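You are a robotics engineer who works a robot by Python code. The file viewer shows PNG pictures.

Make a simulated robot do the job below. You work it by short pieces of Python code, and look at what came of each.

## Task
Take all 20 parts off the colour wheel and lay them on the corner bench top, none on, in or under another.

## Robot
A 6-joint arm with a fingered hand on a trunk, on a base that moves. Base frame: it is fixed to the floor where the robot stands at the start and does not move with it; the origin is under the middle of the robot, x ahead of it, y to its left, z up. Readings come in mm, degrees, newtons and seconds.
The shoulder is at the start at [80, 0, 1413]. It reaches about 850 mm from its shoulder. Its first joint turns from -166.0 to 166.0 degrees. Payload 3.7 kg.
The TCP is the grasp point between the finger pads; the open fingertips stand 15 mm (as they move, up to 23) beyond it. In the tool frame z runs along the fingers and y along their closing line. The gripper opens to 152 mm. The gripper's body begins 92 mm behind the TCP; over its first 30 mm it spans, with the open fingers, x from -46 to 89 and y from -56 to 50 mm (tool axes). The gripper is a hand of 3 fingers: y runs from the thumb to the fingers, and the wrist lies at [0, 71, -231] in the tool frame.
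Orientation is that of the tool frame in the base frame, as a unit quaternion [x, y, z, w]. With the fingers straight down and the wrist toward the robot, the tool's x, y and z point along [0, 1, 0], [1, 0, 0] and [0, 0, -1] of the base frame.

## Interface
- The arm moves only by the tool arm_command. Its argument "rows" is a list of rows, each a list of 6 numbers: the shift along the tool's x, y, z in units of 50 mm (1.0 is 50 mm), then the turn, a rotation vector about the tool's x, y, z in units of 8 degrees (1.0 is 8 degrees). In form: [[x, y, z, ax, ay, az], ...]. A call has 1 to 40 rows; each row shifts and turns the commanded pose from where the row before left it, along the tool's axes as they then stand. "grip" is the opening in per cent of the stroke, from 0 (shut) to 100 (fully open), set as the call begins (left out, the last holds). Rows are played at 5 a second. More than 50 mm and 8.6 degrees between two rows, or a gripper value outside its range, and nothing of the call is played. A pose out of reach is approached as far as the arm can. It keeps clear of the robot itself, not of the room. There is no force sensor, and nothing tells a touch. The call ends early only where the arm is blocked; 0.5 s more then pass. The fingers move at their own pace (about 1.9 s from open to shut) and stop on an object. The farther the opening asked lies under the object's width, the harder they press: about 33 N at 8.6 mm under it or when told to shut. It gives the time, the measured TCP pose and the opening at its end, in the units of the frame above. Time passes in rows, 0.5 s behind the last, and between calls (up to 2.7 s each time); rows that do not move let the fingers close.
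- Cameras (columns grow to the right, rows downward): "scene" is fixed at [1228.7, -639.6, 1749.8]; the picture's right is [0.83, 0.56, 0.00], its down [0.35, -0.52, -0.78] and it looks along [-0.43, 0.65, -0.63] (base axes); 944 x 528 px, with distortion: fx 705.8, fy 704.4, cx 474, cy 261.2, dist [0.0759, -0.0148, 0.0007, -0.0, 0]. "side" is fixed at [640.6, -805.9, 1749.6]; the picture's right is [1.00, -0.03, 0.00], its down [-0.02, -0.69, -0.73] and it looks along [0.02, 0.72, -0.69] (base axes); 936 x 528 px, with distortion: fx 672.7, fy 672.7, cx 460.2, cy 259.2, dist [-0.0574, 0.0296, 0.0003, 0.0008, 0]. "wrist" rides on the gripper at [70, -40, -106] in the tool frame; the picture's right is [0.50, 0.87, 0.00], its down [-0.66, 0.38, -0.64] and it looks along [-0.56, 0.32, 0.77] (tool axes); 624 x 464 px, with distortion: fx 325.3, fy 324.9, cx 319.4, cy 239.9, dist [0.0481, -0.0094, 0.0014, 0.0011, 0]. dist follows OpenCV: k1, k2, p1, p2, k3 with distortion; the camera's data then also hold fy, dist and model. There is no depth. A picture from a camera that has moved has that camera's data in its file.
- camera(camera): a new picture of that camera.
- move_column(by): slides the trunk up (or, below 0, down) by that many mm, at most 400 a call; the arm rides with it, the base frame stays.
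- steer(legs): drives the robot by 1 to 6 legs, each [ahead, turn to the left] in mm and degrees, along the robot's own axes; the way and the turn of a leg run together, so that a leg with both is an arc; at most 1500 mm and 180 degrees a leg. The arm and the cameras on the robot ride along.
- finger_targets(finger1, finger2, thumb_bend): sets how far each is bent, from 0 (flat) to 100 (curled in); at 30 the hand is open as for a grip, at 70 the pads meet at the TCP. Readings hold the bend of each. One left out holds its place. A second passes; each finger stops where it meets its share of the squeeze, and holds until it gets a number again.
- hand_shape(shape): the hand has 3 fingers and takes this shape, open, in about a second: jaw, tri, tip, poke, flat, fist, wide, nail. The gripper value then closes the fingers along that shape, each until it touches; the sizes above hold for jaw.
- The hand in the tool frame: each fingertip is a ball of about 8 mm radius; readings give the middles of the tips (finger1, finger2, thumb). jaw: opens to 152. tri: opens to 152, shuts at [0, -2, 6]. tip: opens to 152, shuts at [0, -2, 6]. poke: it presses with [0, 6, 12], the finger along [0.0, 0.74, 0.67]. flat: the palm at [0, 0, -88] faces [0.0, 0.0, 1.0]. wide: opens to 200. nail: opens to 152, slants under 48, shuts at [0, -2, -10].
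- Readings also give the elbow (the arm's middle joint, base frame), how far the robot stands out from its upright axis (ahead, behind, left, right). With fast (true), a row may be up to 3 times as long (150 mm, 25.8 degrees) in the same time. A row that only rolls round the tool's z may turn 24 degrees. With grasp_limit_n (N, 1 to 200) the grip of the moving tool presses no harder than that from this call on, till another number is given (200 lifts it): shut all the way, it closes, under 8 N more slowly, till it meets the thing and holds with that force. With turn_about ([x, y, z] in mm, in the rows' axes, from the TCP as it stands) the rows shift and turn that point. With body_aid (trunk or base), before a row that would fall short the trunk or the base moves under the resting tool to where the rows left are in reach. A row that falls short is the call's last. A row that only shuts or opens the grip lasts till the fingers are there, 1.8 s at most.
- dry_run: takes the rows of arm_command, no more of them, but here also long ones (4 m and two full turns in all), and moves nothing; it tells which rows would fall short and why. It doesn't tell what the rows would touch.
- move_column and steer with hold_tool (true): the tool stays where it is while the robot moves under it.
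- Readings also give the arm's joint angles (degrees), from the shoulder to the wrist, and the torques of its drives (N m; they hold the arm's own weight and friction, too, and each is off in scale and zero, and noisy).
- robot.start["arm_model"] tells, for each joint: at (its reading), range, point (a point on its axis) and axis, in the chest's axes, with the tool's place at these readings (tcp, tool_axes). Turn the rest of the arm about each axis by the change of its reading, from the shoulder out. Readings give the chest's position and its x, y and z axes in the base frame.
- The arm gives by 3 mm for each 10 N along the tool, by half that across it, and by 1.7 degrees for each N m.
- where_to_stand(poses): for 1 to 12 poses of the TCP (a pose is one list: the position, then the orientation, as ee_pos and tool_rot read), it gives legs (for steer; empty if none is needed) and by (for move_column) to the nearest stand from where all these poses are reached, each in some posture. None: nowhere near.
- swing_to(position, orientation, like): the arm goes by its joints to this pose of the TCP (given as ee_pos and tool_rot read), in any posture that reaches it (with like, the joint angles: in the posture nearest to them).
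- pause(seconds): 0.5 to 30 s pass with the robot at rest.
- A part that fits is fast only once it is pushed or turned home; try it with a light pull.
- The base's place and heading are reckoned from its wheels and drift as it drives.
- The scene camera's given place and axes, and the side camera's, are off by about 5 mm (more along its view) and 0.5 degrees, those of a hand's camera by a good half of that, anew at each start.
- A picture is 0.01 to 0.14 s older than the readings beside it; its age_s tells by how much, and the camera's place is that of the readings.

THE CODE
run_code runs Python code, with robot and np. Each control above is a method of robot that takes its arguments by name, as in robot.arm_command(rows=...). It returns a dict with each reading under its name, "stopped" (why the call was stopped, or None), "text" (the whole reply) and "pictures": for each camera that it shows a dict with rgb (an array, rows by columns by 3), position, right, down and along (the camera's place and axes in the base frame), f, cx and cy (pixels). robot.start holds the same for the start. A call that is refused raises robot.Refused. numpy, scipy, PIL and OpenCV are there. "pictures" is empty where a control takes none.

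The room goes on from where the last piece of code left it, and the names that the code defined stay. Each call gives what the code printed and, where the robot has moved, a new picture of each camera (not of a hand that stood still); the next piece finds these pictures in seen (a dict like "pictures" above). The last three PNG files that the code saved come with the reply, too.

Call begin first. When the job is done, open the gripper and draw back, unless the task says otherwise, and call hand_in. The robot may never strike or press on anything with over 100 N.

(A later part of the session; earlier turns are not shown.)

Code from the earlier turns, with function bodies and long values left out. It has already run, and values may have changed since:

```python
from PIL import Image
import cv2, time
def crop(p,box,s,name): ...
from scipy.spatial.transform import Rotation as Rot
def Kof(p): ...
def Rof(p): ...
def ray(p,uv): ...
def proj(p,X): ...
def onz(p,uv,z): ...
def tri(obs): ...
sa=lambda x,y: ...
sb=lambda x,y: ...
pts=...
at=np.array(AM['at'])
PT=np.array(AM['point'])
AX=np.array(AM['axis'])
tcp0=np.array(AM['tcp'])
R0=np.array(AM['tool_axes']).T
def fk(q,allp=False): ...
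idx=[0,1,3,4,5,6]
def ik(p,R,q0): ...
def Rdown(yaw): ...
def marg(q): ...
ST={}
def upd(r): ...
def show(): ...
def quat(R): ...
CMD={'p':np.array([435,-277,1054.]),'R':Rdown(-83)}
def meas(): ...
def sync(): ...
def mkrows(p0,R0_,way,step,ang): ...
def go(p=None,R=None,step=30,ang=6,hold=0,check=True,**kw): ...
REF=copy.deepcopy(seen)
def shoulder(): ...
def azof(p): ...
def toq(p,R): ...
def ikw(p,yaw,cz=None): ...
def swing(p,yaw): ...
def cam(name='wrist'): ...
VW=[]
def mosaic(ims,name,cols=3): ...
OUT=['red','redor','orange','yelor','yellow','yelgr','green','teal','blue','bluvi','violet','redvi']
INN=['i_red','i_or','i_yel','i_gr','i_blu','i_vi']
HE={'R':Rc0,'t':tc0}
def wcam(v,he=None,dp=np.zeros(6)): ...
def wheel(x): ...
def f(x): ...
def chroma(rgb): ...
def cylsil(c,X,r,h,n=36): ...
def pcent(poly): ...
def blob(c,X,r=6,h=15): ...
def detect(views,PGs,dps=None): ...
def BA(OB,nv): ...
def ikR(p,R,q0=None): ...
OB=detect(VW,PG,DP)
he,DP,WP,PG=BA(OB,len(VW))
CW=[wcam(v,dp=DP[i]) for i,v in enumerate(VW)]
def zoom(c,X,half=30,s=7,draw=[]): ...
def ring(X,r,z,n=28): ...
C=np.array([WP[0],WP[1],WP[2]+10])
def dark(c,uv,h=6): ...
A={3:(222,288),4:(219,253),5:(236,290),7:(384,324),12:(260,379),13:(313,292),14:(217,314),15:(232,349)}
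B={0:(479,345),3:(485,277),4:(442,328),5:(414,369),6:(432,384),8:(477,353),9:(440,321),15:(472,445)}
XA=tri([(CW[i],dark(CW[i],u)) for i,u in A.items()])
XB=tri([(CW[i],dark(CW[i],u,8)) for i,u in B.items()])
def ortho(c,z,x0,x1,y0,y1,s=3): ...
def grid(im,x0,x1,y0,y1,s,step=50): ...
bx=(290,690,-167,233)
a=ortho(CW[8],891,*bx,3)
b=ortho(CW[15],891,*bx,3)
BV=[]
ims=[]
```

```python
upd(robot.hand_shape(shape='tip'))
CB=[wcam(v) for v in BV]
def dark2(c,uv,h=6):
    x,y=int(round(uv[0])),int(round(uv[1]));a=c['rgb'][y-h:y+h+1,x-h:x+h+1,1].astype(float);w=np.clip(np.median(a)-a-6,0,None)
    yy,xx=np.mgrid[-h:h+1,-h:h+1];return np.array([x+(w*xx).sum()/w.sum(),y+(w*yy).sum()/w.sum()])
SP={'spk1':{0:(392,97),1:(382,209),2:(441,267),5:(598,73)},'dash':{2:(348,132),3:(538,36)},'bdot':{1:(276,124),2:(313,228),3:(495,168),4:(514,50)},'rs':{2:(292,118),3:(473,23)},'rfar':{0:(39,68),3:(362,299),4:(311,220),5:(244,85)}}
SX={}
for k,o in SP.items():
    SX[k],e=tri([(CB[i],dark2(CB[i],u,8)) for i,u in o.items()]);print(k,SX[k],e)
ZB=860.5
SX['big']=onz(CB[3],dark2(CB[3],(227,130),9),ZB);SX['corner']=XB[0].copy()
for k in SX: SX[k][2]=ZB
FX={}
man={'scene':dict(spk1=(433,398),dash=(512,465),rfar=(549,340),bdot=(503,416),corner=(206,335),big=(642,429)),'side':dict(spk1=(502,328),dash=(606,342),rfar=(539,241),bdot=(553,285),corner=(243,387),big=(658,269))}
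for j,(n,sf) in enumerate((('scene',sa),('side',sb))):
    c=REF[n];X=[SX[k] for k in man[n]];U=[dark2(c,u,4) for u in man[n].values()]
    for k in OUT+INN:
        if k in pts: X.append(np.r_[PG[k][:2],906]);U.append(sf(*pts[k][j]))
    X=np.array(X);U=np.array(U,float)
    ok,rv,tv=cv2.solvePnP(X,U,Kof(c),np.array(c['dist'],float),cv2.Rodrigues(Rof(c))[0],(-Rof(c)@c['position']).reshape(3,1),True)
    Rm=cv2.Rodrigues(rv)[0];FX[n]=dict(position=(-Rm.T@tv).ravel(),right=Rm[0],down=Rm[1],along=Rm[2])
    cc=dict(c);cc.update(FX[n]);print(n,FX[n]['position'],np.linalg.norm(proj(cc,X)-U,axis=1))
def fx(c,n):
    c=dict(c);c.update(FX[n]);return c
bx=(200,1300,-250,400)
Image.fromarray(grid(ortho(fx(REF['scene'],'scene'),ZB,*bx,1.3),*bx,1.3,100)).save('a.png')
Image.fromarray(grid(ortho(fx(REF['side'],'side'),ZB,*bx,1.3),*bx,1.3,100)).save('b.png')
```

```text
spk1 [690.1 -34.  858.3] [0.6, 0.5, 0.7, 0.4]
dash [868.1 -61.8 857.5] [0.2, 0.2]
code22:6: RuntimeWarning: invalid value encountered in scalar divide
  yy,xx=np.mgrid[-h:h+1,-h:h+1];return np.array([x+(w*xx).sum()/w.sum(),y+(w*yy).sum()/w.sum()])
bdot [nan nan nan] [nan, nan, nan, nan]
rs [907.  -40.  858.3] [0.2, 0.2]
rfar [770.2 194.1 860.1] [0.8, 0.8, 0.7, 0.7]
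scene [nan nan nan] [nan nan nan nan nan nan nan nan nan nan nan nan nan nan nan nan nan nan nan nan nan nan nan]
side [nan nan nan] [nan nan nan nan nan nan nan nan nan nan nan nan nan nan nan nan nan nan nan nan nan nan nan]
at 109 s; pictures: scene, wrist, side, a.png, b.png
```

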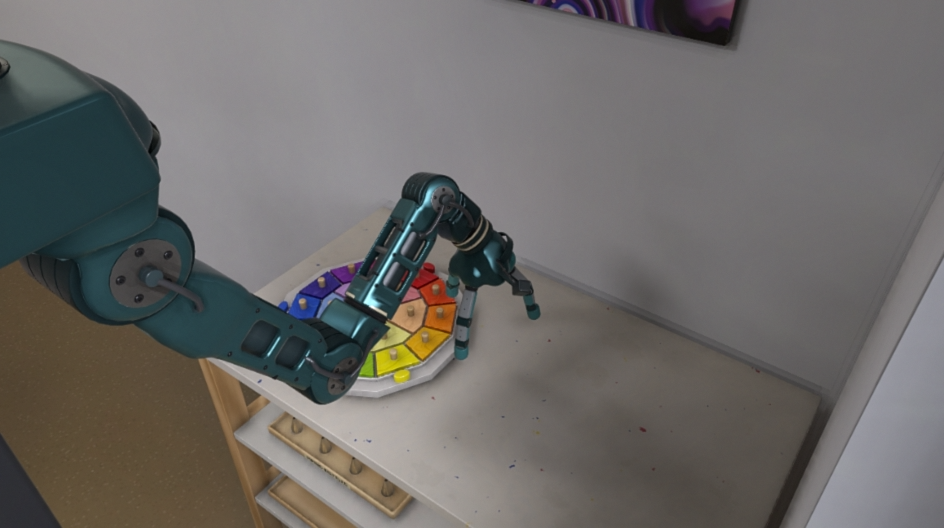

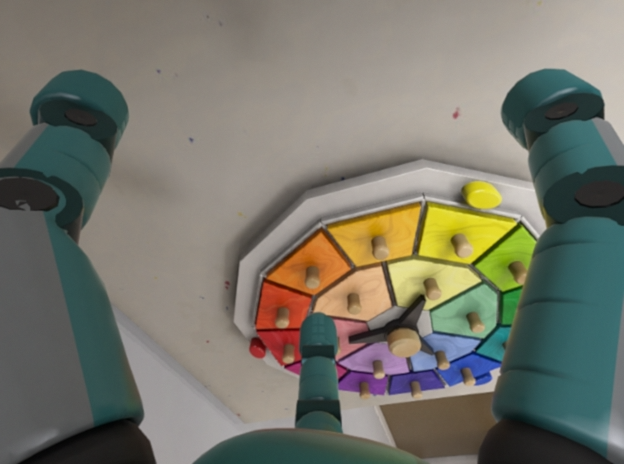

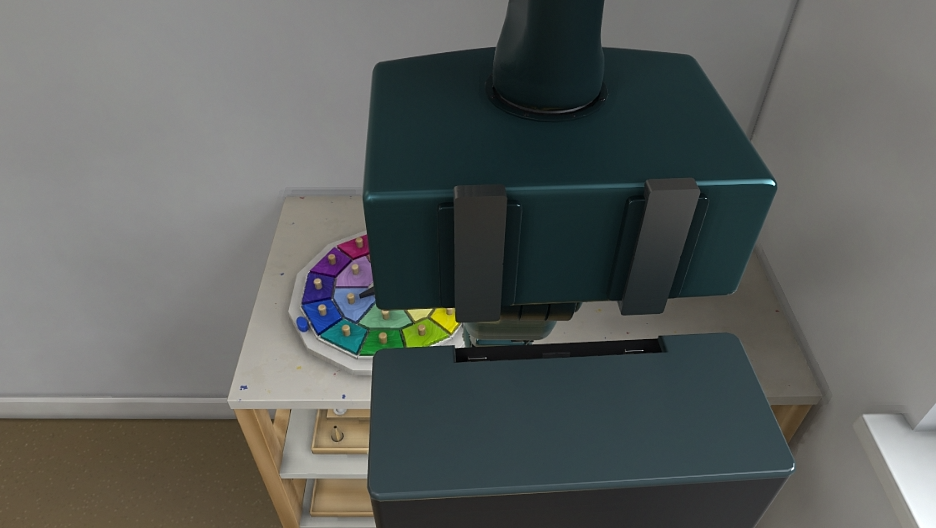

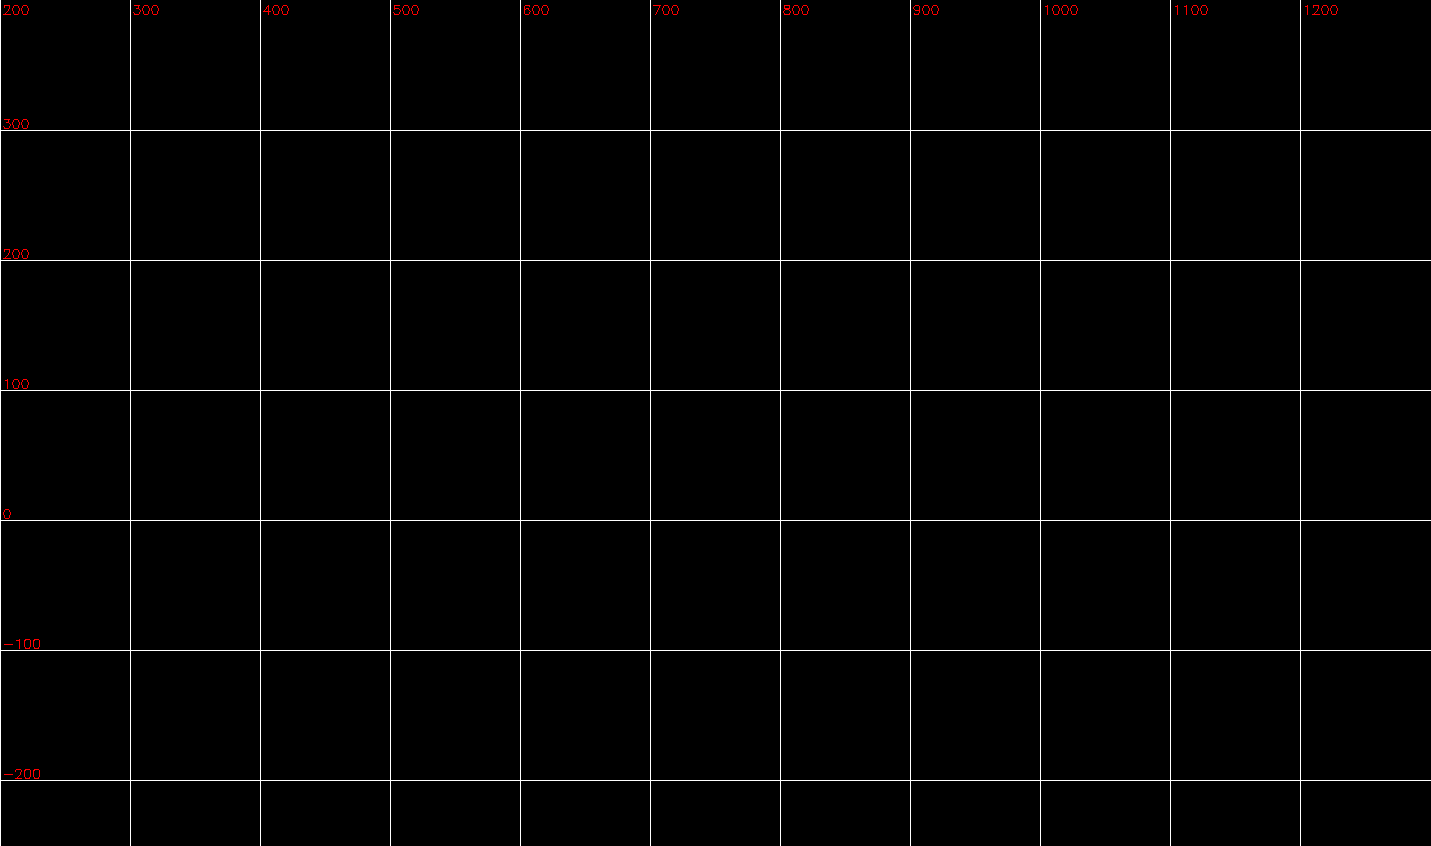

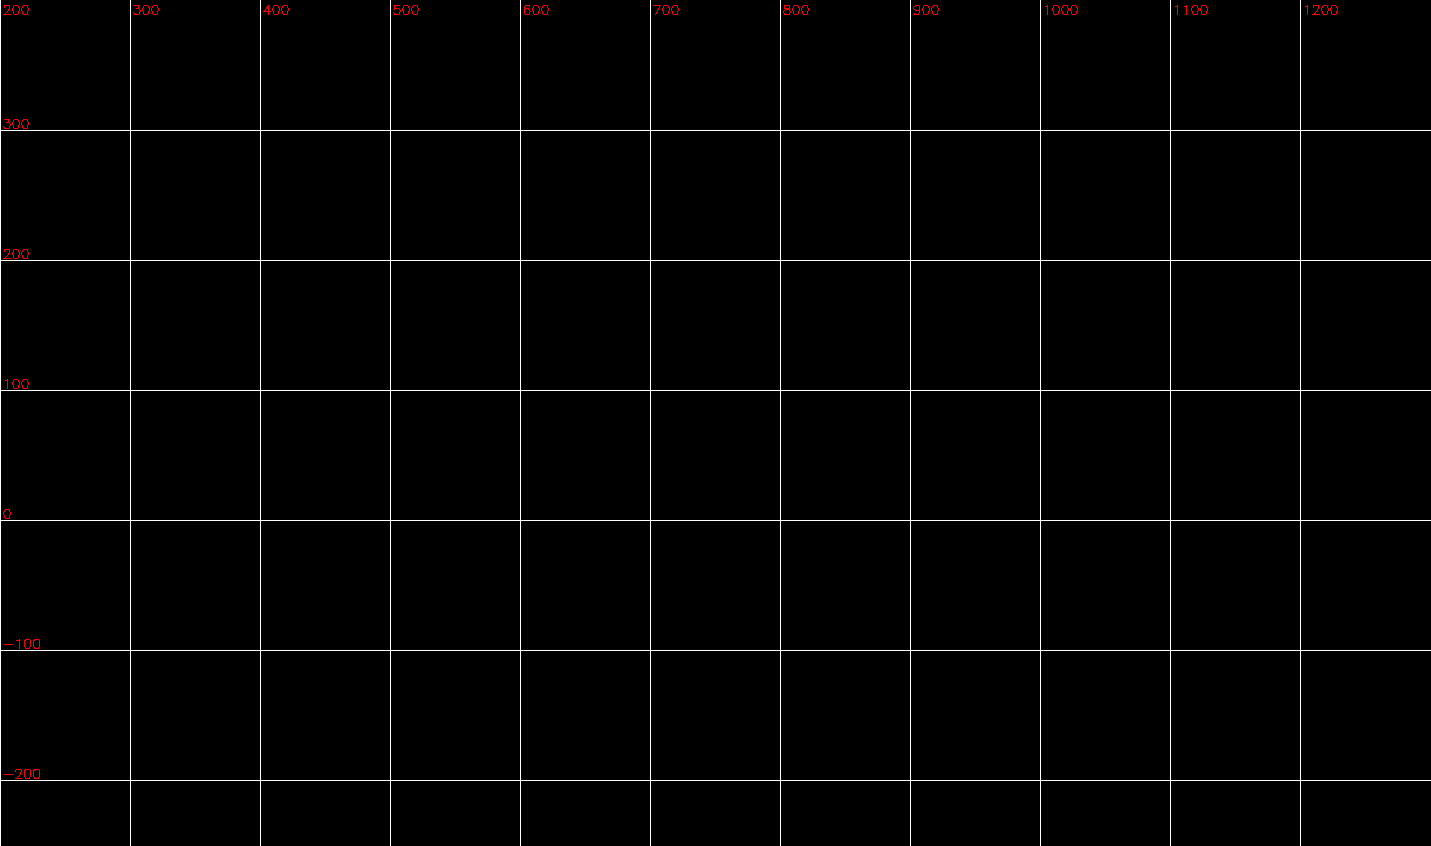

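```python
SX['bdot'],e=tri([(CB[i],dark2(CB[i],u,8)) for i,u in {1:(276,124),3:(495,168),4:(514,50)}.items()]);print(SX['bdot'],e)
ZB=859.5
for k in SX: SX[k][2]=ZB
for j,(n,sf) in enumerate((('scene',sa),('side',sb))):
    c=REF[n];X=[SX[k] for k in man[n]];U=[dark2(c,u,4) for u in man[n].values()]
    for k in OUT+INN:
        if k in pts: X.append(np.r_[PG[k][:2],906]);U.append(sf(*pts[k][j]))
    X=np.array(X);U=np.array(U,float)
    ok,rv,tv=cv2.solvePnP(X,U,Kof(c),np.array(c['dist'],float),cv2.Rodrigues(Rof(c))[0],(-Rof(c)@c['position']).reshape(3,1),True)
    Rm=cv2.Rodrigues(rv)[0];FX[n]=dict(position=(-Rm.T@tv).ravel(),right=Rm[0],down=Rm[1],along=Rm[2])
    cc=dict(c);cc.update(FX[n]);print(n,FX[n]['position'],np.linalg.norm(proj(cc,X)-U,axis=1))
Image.fromarray(grid(ortho(fx(REF['scene'],'scene'),ZB,*bx,1.3),*bx,1.3,100)).save('a.png')
Image.fromarray(grid(ortho(fx(REF['side'],'side'),ZB,*bx,1.3),*bx,1.3,100)).save('b.png')
```

```text
[803.4   4.9 857.3] [1.0, 0.6, 0.4]
scene [1215.3 -603.3 1758. ] [0.1 0.3 0.3 0.5 0.2 0.2 0.1 0.2 0.4 0.2 0.2 0.4 0.  0.3 0.4 0.5 0.4 0.  0.1 0.  0.2 0.1 0.4]
side [nan nan nan] [nan nan nan nan nan nan nan nan nan nan nan nan nan nan nan nan nan nan nan nan nan nan nan]
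at 109 s; pictures: a.png, b.png
```

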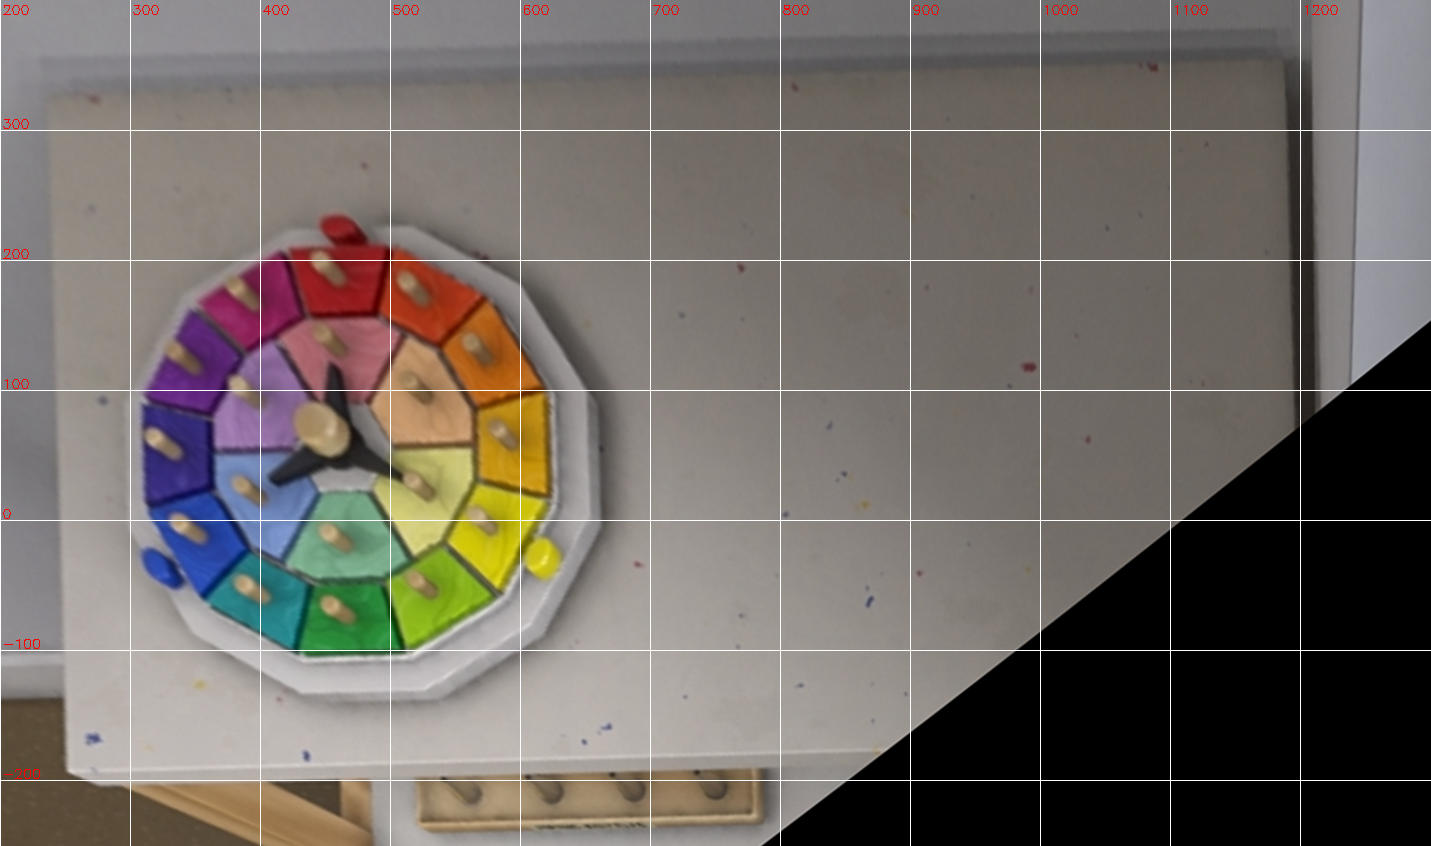

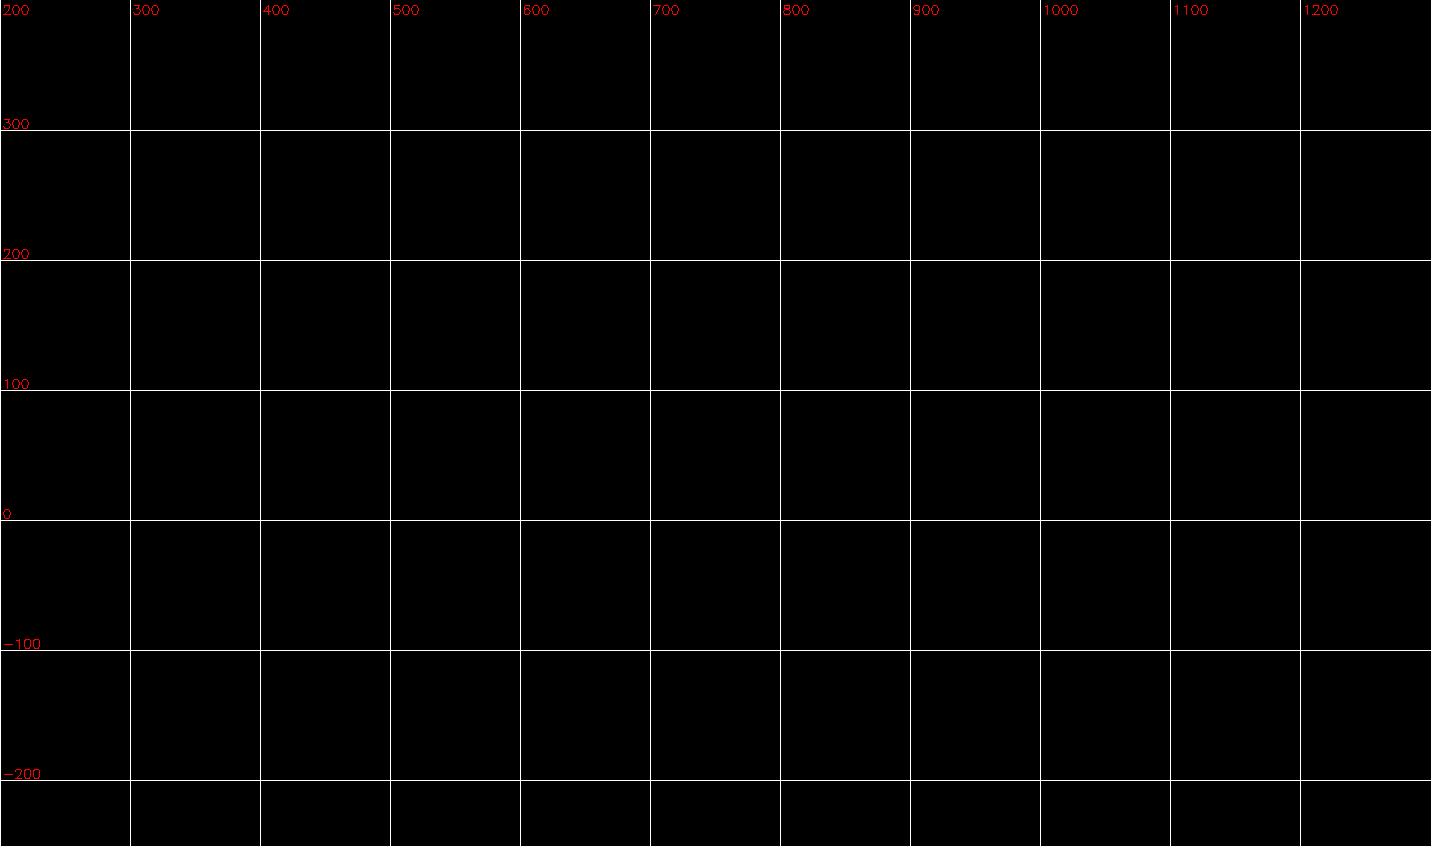

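```python
n='side';c=REF[n];X=[];U=[]
for k,u in man[n].items():
    d=dark2(c,u,4)
    if np.isfinite(d).all(): X.append(SX[k]);U.append(d)
    else: print('drop',k)
for k in OUT+INN:
    if k in pts: X.append(np.r_[PG[k][:2],906]);U.append(sb(*pts[k][1]))
X=np.array(X);U=np.array(U,float)
ok,rv,tv=cv2.solvePnP(X,U,Kof(c),np.array(c['dist'],float),cv2.Rodrigues(Rof(c))[0],(-Rof(c)@c['position']).reshape(3,1),True)
Rm=cv2.Rodrigues(rv)[0];FX[n]=dict(position=(-Rm.T@tv).ravel(),right=Rm[0],down=Rm[1],along=Rm[2]);print(np.linalg.norm(proj(fx(c,n),X)-U,axis=1))
Image.fromarray(grid(ortho(fx(REF['side'],'side'),ZB,*bx,1.1),*bx,1.1,100)).save('b.png')
AXn=[a/(np.linalg.norm(a) or 1) for a in AX]
def rod(a,t):
    K=np.array([[0,-a[2],a[1]],[a[2],0,-a[0]],[-a[1],a[0],0]]);return np.eye(3)+np.sin(t)*K+(1-np.cos(t))*K@K
def ikn(p,Rt,q0):
    q=np.array(q0,float)
    for it in range(25):
        R=np.eye(3);t=np.zeros(3);ps=[];ws=[]
        for i in idx:
            ps.append(R@PT[i]+t);ws.append(R@AXn[i]);Ri=rod(AXn[i],np.radians(q[i]-at[i]));t=R@(PT[i]-Ri@PT[i])+t;R=R@Ri
        a=R@tcp0+t;b=R@R0;E=Rt@b.T;e=np.r_[p-a,100*np.array([E[2,1]-E[1,2],E[0,2]-E[2,0],E[1,0]-E[0,1]])]
        if np.linalg.norm(e)<.05: return q,True
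        ws=np.array(ws);J=np.r_[np.cross(ws,a-np.array(ps)).T,200*ws.T]
        dq=np.linalg.solve(J.T@J+4*np.eye(6),J.T@e);dq*=min(1,.4/np.abs(dq).max());q[idx]+=np.degrees(dq)
    return q,False
RS=np.arange(260,701,20);YS=np.arange(-100,-4,5);DZ=np.arange(-560,-259,20);FE=np.zeros((len(RS),len(YS),len(DZ)))
t0=time.time()
for i,r_ in enumerate(RS):
    for j,y_ in enumerate(YS):
        for k,d_ in enumerate(DZ):
            if np.hypot(r_-71*np.cos(np.radians(y_)),d_+231)>612: FE[i,j,k]=-20;continue
            q,ok=ikn(np.array([80.+r_,0,d_]),Rdown(y_),[-7,25,0,90,-30,-90,-180-y_])
            FE[i,j,k]=min(marg(q),q[3]-20) if ok else -20
print(time.time()-t0)
for cz in (1410,1370,1330,1290):
    print('chest',cz)
    for i,r_ in enumerate(RS[::2]):
        m=(DZ>=880-cz-10)&(DZ<=950-cz+10);g=YS[(FE[2*i][:,m].min(1)>3)]
        print('  ',r_,(g.min(),g.max()) if len(g) else None,end='')
    print()
```

```text
drop bdot
[0.5 0.4 0.1 0.2 0.3 0.1 0.  0.3 0.6 0.3 0.3 0.1 0.3 0.2 0.3 0.2 0.2 0.2 0.3 0.  0.1 0.2]
13.62416934967041
chest 1410
   260 (np.int64(-65), np.int64(-10))   300 (np.int64(-70), np.int64(-15))   340 (np.int64(-75), np.int64(-15))   380 (np.int64(-80), np.int64(-15))   420 (np.int64(-85), np.int64(-15))   460 (np.int64(-95), np.int64(-15))   500 (np.int64(-100), np.int64(-10))   540 (np.int64(-65), np.int64(-10))   580 (np.int64(-30), np.int64(-10))   620 None   660 None   700 None
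chest 1370
   260 (np.int64(-55), np.int64(-15))   300 (np.int64(-60), np.int64(-15))   340 (np.int64(-60), np.int64(-15))   380 (np.int64(-70), np.int64(-15))   420 (np.int64(-75), np.int64(-15))   460 (np.int64(-85), np.int64(-15))   500 (np.int64(-95), np.int64(-15))   540 (np.int64(-85), np.int64(-15))   580 (np.int64(-50), np.int64(-10))   620 None   660 None   700 None
chest 1330
   260 None   300 (np.int64(-40), np.int64(-15))   340 (np.int64(-45), np.int64(-15))   380 (np.int64(-55), np.int64(-15))   420 (np.int64(-65), np.int64(-15))   460 (np.int64(-70), np.int64(-15))   500 (np.int64(-80), np.int64(-15))   540 (np.int64(-100), np.int64(-15))   580 (np.int64(-70), np.int64(-15))   620 (np.int64(-30), np.int64(-10))   660 None   700 None
chest 1290
   260 None   300 None   340 None   380 (np.int64(-30), np.int64(-20))   420 (np.int64(-45), np.int64(-20))   460 (np.int64(-60), np.int64(-15))   500 (np.int64(-70), np.int64(-15))   540 (np.int64(-85), np.int64(-15))   580 (np.int64(-80), np.int64(-15))   620 (np.int64(-45), np.int64(-15))   660 None   700 None
at 109 s; pictures: b.png
```

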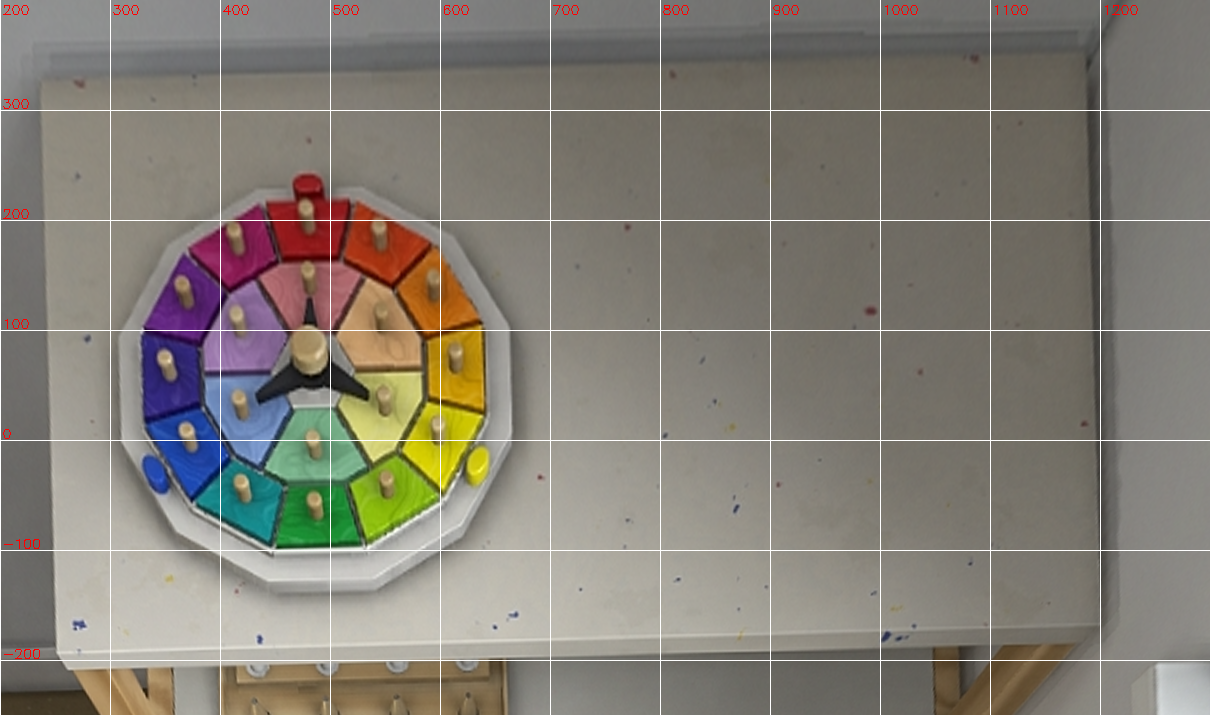

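```python
SH=shoulder();WC=np.array([WP[0],WP[1]])
shp_o=np.array([[-25,-25],[24.5,-38.5],[24.5,38.5],[-25,25]]);shp_i=np.array([[-38.5,-18],[12.5,-47],[25,-25],[25,25],[12.5,47],[-38.5,18]])
shp_p=np.array([[58*np.cos(a)+s_*4*np.sin(a),58*np.sin(a)-s_*4*np.cos(a)] for a in np.radians([0,120,240]) for s_ in(1,-1)]);shp_c=16*np.array([[np.cos(a),np.sin(a)] for a in np.arange(12)*np.pi/6])
NM=OUT+INN+['ptr','cap'];SHP=[shp_o]*12+[shp_i]*6+[shp_p,shp_c]
A0=np.array([WP[3]-30*i for i in range(12)]+[WP[3]-60*i for i in range(6)]+[WP[3],0]);P0=np.array([PG[k][:2] for k in OUT+INN]+[WC,WC])
def lo(r): return np.interp(r,[290,340,380,420,460,500,540,580,600,620],[-35,-42,-50,-60,-66,-75,-78,-65,-48,-28])
HI=-22
def azr(p): d=p-SH;return np.degrees(np.arctan2(d[...,1],d[...,0])),np.linalg.norm(d,axis=-1)
az0,r0=azr(P0);pk_lo=az0+lo(r0);pk_hi=az0+HI;pk_lo[18]=pk_hi[18]=40;pk_lo[19]=pk_hi[19]=40
TH=np.radians(np.arange(0,360,5));DIRS=np.c_[np.cos(TH),np.sin(TH)]
HT=np.array([(s_@np.c_[np.cos(np.radians(np.arange(360))),np.sin(np.radians(np.arange(360)))].T).max(0) for s_ in SHP])
def sup(i,ang): return HT[i][(np.arange(0,360,5)-int(round(ang)))%360]
wh=np.array([[np.cos(a),np.sin(a)] for a in np.radians(WP[3]+15+30*np.arange(12))])*182+WC;HW=(wh@DIRS.T).max(0)
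def angof(i,p,u):
    az,r=azr(p);dl=az+lo(r)-pk_hi[i];dh=az+HI-pk_lo[i];return A0[i]+dl+(dh-dl)*u
def cost(i,p,u,H,G):
    h=sup(i,angof(i,p,u))+DIRS@p;az,r=azr(p)
    g=(-np.roll(H,36,1)-h).max(1);g[i]=999
    c=(np.clip(G-g,0,None)**2).sum()
    c+=max(0,G-(-np.roll(HW,36)-h).max())**2
    c+=3*(max(0,r-612)**2+max(0,305-r)**2+max(0,p[0]-1095)**2+max(0,(-193+(p[0]-250)*.026+22)+h[54])**2+max(0,h[0]-1165)**2+max(0,680-p[0])**2)
    return c,h,g.min()
rs=np.random.default_rng(1);G=22
Pq=np.c_[rs.uniform(720,1080,20),rs.uniform(-130,150,20)];Pq[18]=[1080,-90];Uq=rs.uniform(0,1,20)
H=np.array([sup(i,angof(i,Pq[i],Uq[i]))+DIRS@Pq[i] for i in range(20)]);t0=time.time();N=130000
for it in range(N):
    T=300*(0.002)**(it/N);i=rs.integers(20);c0,_,_=cost(i,Pq[i],Uq[i],H,G);sc=rs.choice([2,6,25])
    p=Pq[i]+rs.normal(0,sc,2);u=np.clip(Uq[i]+rs.normal(0,sc/50),0,1);c1,h,_=cost(i,p,u,H,G)
    if c1<c0 or rs.random()<np.exp((c0-c1)/T): Pq[i]=p;Uq[i]=u;H[i]=h
    if time.time()-t0>50: print('timeout',it);break
print(time.time()-t0)
def drawlay(Pq,ang,name):
    im=ortho(fx(REF['side'],'side'),ZB,*bx,1.2).copy()
    for i in range(20):
        a=np.radians(ang[i]);pl=SHP[i]@np.array([[np.cos(a),np.sin(a)],[-np.sin(a),np.cos(a)]])+Pq[i]
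        cv2.polylines(im,[np.c_[(pl[:,0]-bx[0])*1.2,(bx[3]-pl[:,1])*1.2].astype(np.int32)],True,(0,0,200),2);cv2.putText(im,NM[i],(int((Pq[i,0]-bx[0])*1.2)-20,int((bx[3]-Pq[i,1])*1.2)),0,.45,(0,0,0),1)
    Image.fromarray(im).save(name)
ANG=np.array([angof(i,Pq[i],Uq[i]) for i in range(20)]);drawlay(Pq,ANG,'a.png')
for i in range(20): c,_,g=cost(i,Pq[i],Uq[i],H,G);print(NM[i],Pq[i],round(azr(Pq[i])[1]),round(Uq[i],2),round(c),round(g,1))
```

```text
timeout 86973
50.003817319869995
red [889.9 -20.4] 436 0.0 15 19.2
redor [969.4 -57.2] 451 1.0 5 19.9
orange [ 802.3 -121.5] 306 0.37 1 21.2
yelor [1004.4  107.3] 604 0.14 8 19.4
yellow [712.4 110.7] 512 0.71 0 24.4
yelgr [835.8 127.3] 551 0.15 15 19.6
green [1096.    46.3] 613 0.03 11 19.6
teal [713.7   4.6] 406 0.17 3 21.2
blue [1026.9 -111.8] 454 0.6 1 21.4
bluvi [679.  203.9] 604 0.19 3 23.1
violet [898.1  70. ] 520 0.0 13 19.2
redvi [ 883.9 -100.2] 365 0.71 0 21.4
i_red [788.   66.5] 480 0.15 7 19.6
i_or [936.7 152.6] 611 0.01 1 21.0
i_yel [797.6 -33.9] 386 0.57 3 20.4
i_gr [782. 199.] 608 0.87 5 19.8
i_blu [698.  -96.6] 304 1.0 7 29.6
i_vi [1017.5   29.9] 549 0.86 12 19.4
ptr [1094.4  -50.7] 545 0.46 0 21.4
cap [ 943.9 -135.8] 376 0.02 0 23.3
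at 109 s; pictures: a.png
```

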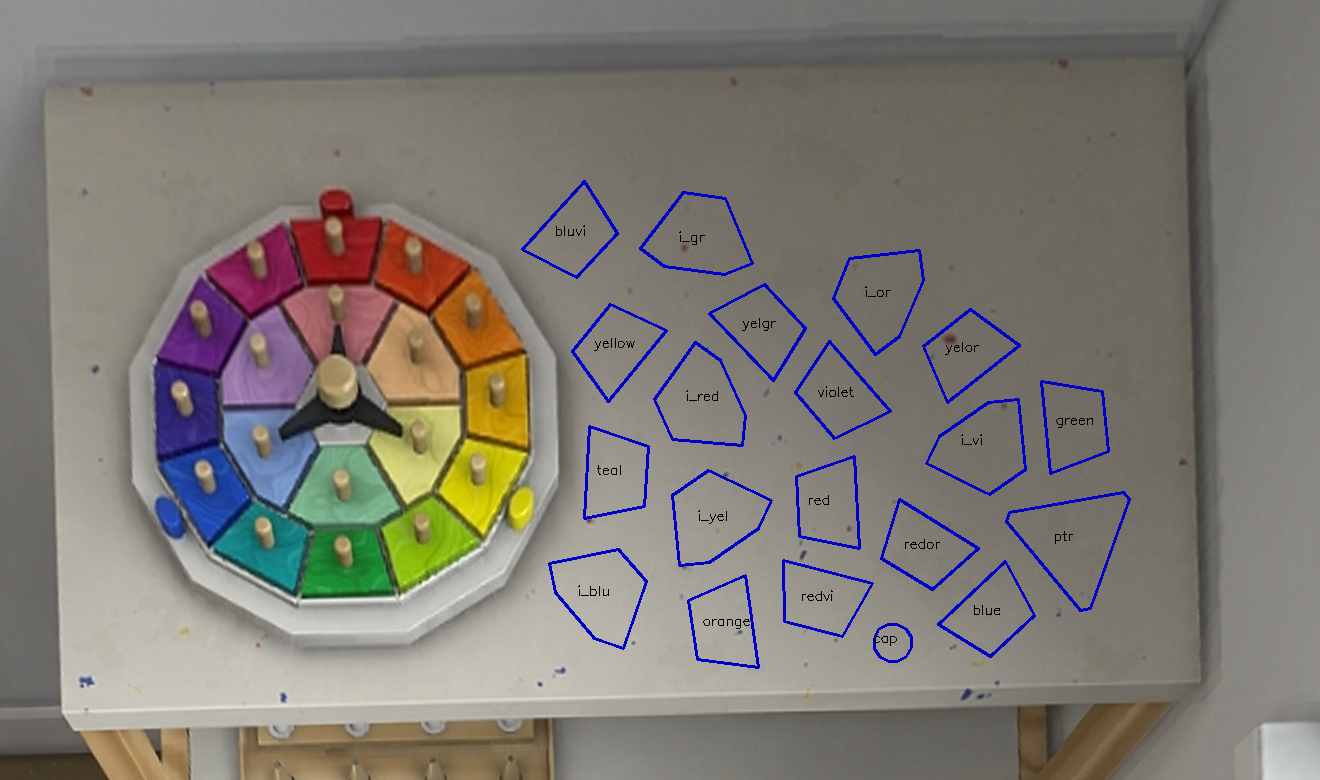

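```python
go(grip=32,hold=5)
go([600,40,975],55)
go([WC[0],WC[1],960],42);print(ST['joint angles'],ST['opening'])
go([WC[0],WC[1],932],step=10,hold=2);v=cam();show()
def tipsdraw(v):
    out=[]
    for t in v['tips']: out.append((ring(v['cmd_p']+v['cmd_R']@np.array(t),8,(v['cmd_p']+v['cmd_R']@np.array(t))[2]),(255,255,0)))
    return out
c=wcam(v);Image.fromarray(zoom(c,np.r_[WC,912],half=120,s=4,draw=[(ring(WC,15,915.5),(0,0,255)),(ring(WC,15,902.5),(255,0,0))]+tipsdraw(v))).save('a.png')
```

```text
[-26.6, 30.5, 0.0, 85.3, -40.4, -102.8, -114.6] 49.5
{'time_s': 116.7, 'ee_pos': [489.0, 33.4, 931.4], 'tool_rot': [0.913, -0.408, -0.002, -0.001], 'opening': 49.5, 'bend': [57.0, 58.0, 57.0], 'joint angles': [-26.6, 29.2, 0.0, 81.5, -39.8, -98.9, -111.2], 'robot x, y, heading': [681.9, -479.8, 94.3], 'chest position': [678.7, -483.8, 1384.1], 'stands out': [583.0, 268.0, 304.0, 304.0]}
at 117 s; pictures: scene, wrist, side, a.png
```

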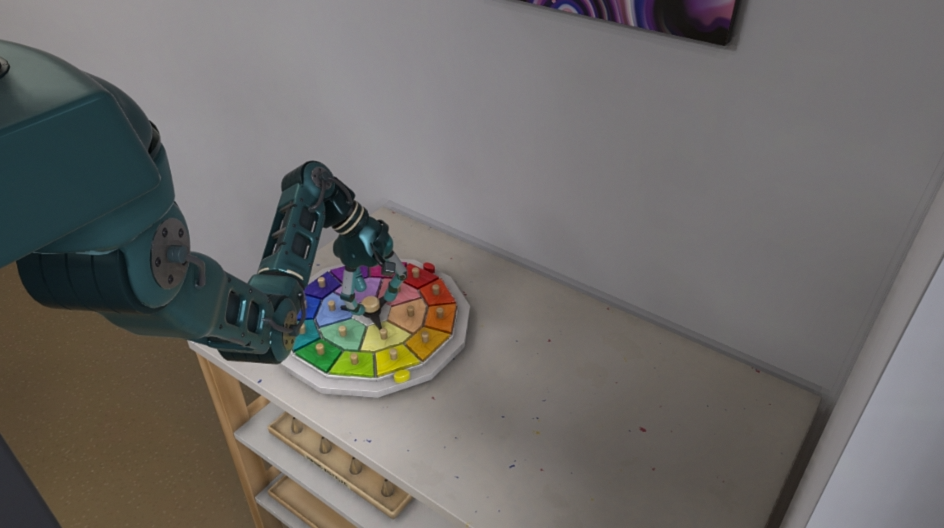

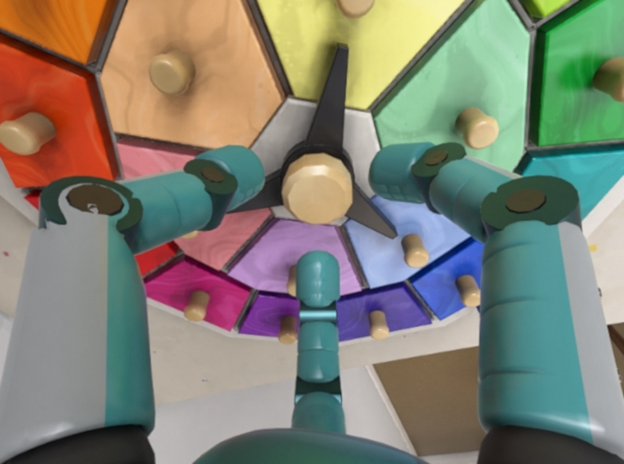

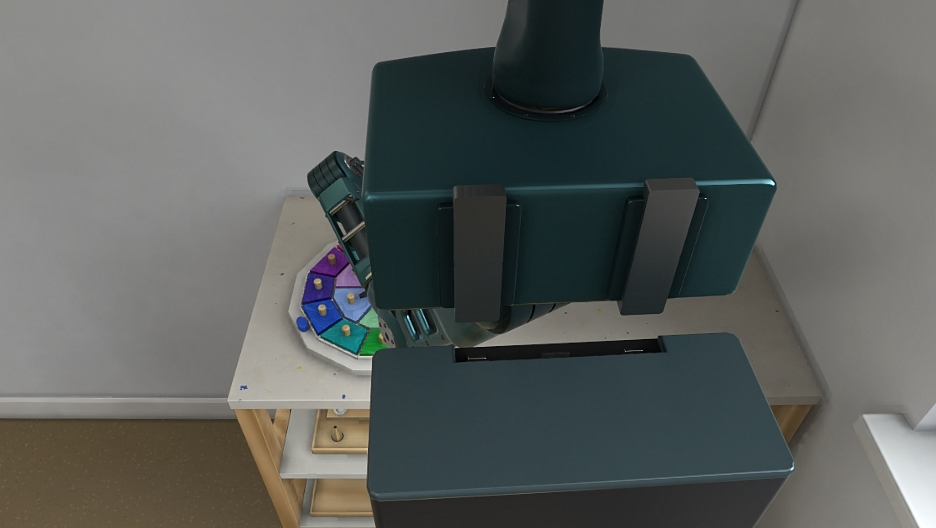

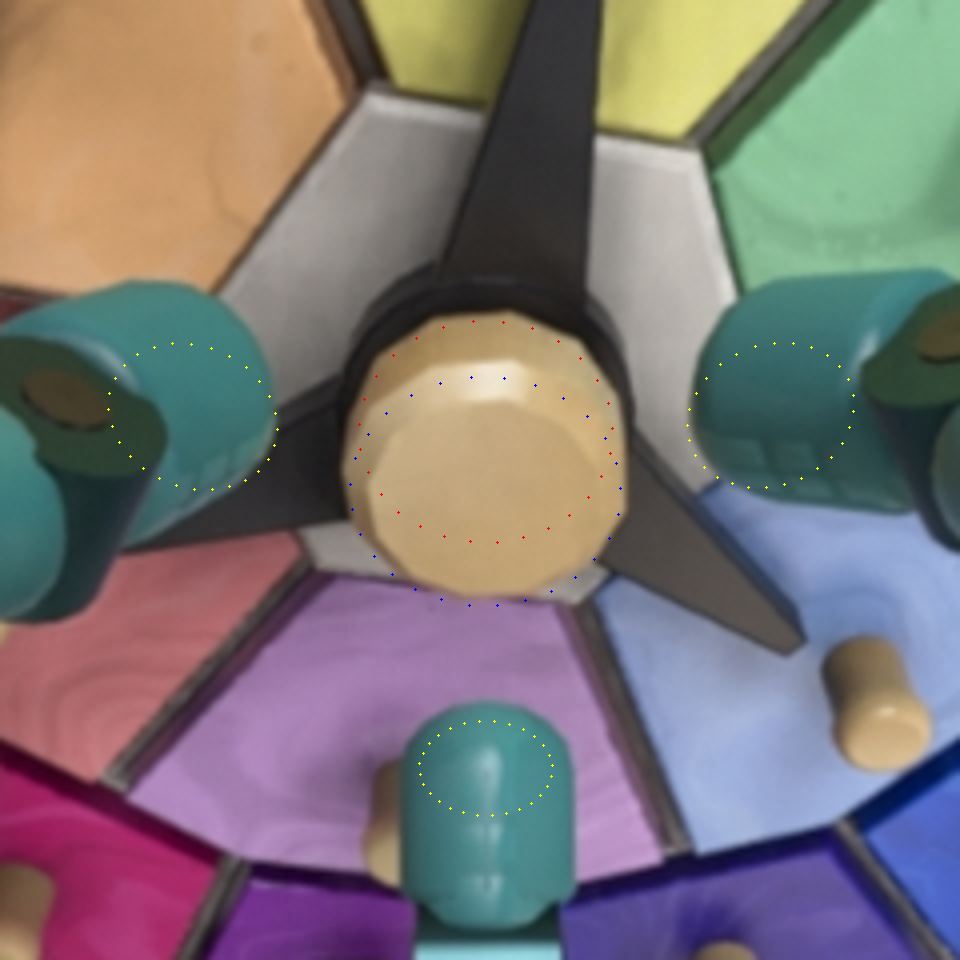

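```python
def rd(tag=''):
    mp,mR=meas();print(tag,'cmd',CMD['p'],'err',mp-CMD['p'],'rot',np.degrees(Rot.from_matrix(mR@CMD['R'].T).as_rotvec()),'open',ST['opening'],'tq',ST['joint torques'],'q',ST['joint angles'])
rd('above')
go([WC[0],WC[1],916],step=4,hold=2);rd('down')
go(grip=0,grasp_limit_n=15,hold=8);rd('shut');print(ST['fingertips'])
G0=cam();ims=[G0['rgb']]
for z in (917,918,919):
    go([WC[0],WC[1],z],hold=2);rd('up');ims.append(cam()['rgb'])
mosaic(ims,'a.png',2)
```

```text
above cmd [489.8  33.2 932. ] err [-0.8  0.2 -0.6] rot [ 0.2  0.2 -0.2] open 49.5 tq [0.21, 12.48, -0.29, 4.99, -0.72, 0.2, -0.03] q [-26.6, 29.2, 0.0, 81.5, -39.8, -98.9, -111.2]
down cmd [489.8  33.2 916. ] err [0.2 1.3 0. ] rot [ 0.2  0.2 -0.1] open 49.5 tq [0.4, 12.4, -0.07, 4.91, -0.8, 0.17, 0.03] q [-26.6, 28.6, 0.0, 79.0, -39.5, -96.5, -109.3]
shut cmd [489.8  33.2 916. ] err [ 1.2  1.1 -1.5] rot [ 0.2  0.2 -0.2] open 26.4 tq [-0.89, 14.2, -0.21, 5.87, -0.19, 0.48, 0.19] q [-26.6, 28.5, 0.0, 79.0, -39.6, -96.5, -109.2]
[[16.8, 9.9, 5.1], [-18.7, 10.8, 5.6], [0.1, -20.5, 5.7]]
up cmd [489.8  33.2 917. ] err [ 1.2  1.1 -2.4] rot [-0.   0.  -0.2] open 26.5 tq [-0.65, 15.57, -0.25, 6.61, -0.23, 0.58, 0.18] q [-26.6, 28.6, 0.0, 78.9, -39.6, -96.6, -109.3]
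up cmd [489.8  33.2 918. ] err [ 1.2  1.1 -3.3] rot [-0.   0.  -0.2] open 26.4 tq [-1.04, 15.42, 0.0, 5.97, -0.2, 0.6, 0.22] q [-26.6, 28.6, 0.0, 78.9, -39.6, -96.6, -109.3]
up cmd [489.8  33.2 919. ] err [ 1.1  1.1 -4.2] rot [-0.   0.  -0.2] open 26.4 tq [-1.38, 16.16, 0.02, 6.57, -0.34, 0.7, 0.2] q [-26.6, 28.6, 0.0, 78.9, -39.6, -96.7, -109.3]
at 124 s; pictures: scene, wrist, side, a.png
```

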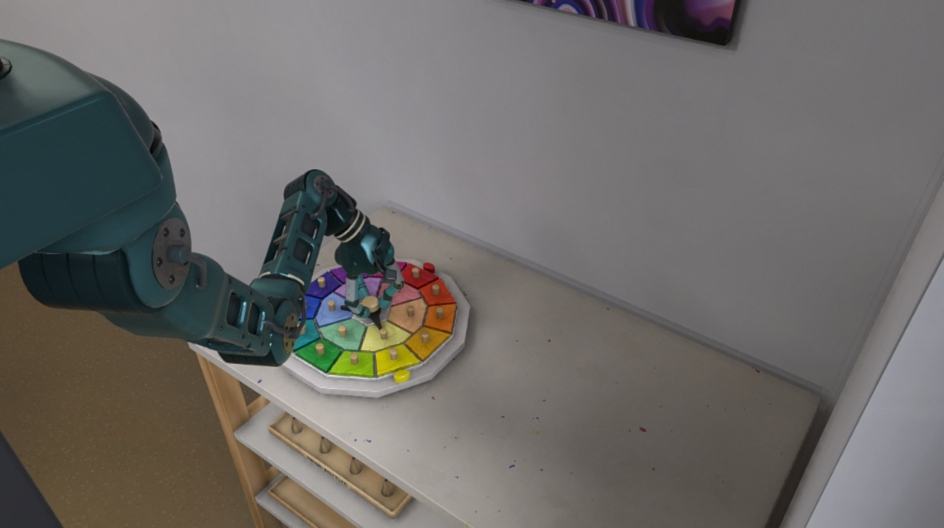

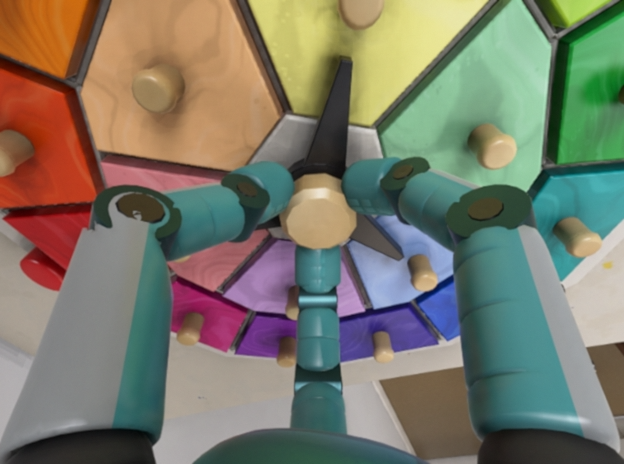

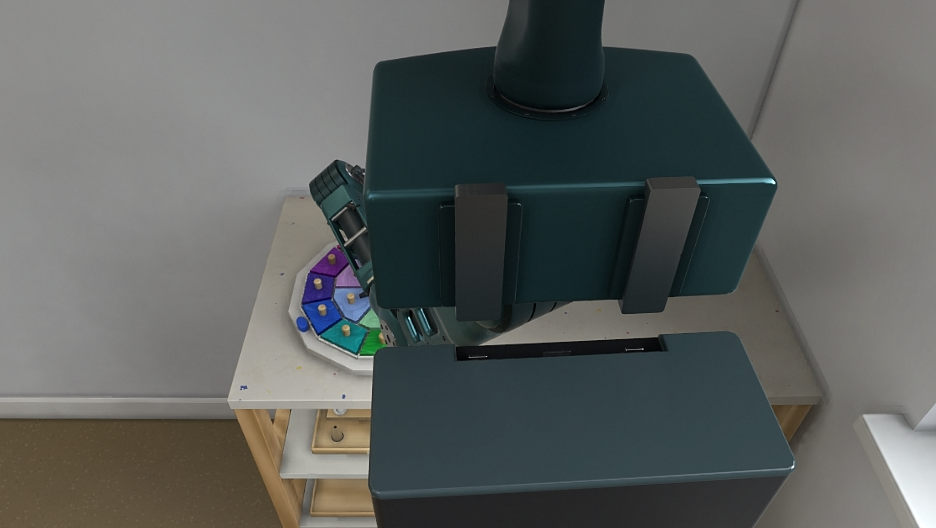

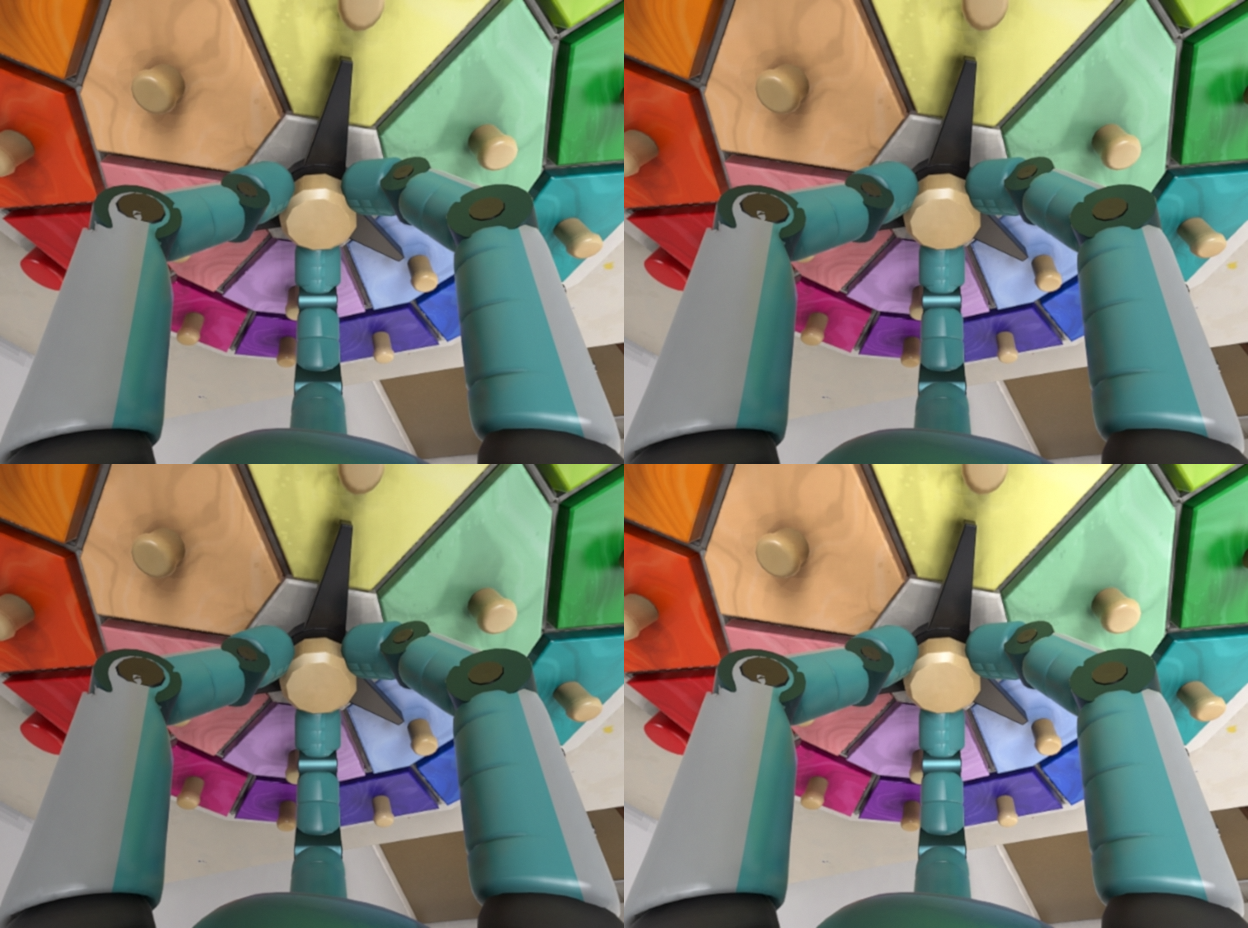

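```python
go([WC[0],WC[1],916],hold=2);rd('relax');ims=[cam()['rgb']]
for y in (47,54,64):
    go(R=y,ang=2.5,hold=2,check=False);rd('turn %d'%y);ims.append(cam()['rgb'])
mosaic([np.array(Image.fromarray(i).crop((200,60,440,300)).resize((720,720),Image.BICUBIC)) for i in ims],'a.png',2)
```

```text
relax cmd [489.8  33.2 916. ] err [ 1.2  1.  -1.4] rot [ 0.1 -0.  -0.2] open 26.4 tq [-0.84, 14.28, -0.08, 5.65, -0.16, 0.38, 0.09] q [-26.6, 28.5, 0.0, 79.0, -39.6, -96.6, -109.2]
turn 47 cmd [489.8  33.2 916. ] err [ 1.2  1.2 -1.6] rot [ 0.2 -0.2 -0.4] open 26.5 tq [-1.27, 12.49, 0.06, 5.15, 0.05, 0.34, -0.08] q [-26.5, 27.7, 0.0, 80.4, -38.7, -94.2, -113.4]
turn 54 cmd [489.8  33.2 916. ] err [ 1.3  1.3 -1.4] rot [ 0.2 -0.1 -0.4] open 26.5 tq [-1.09, 12.53, -0.35, 5.82, 0.07, 0.45, -0.03] q [-26.1, 26.0, 0.0, 83.2, -36.4, -90.7, -119.7]
turn 64 cmd [489.8  33.2 916. ] err [ 1.2  1.5 -1.5] rot [ 0.2 -0.3 -0.5] open 26.5 tq [-1.59, 12.71, -0.14, 5.59, 0.35, 0.41, 0.04] q [-25.4, 24.4, 0.0, 86.0, -32.6, -86.2, -128.8]
at 130 s; pictures: scene, wrist, side, a.png
```

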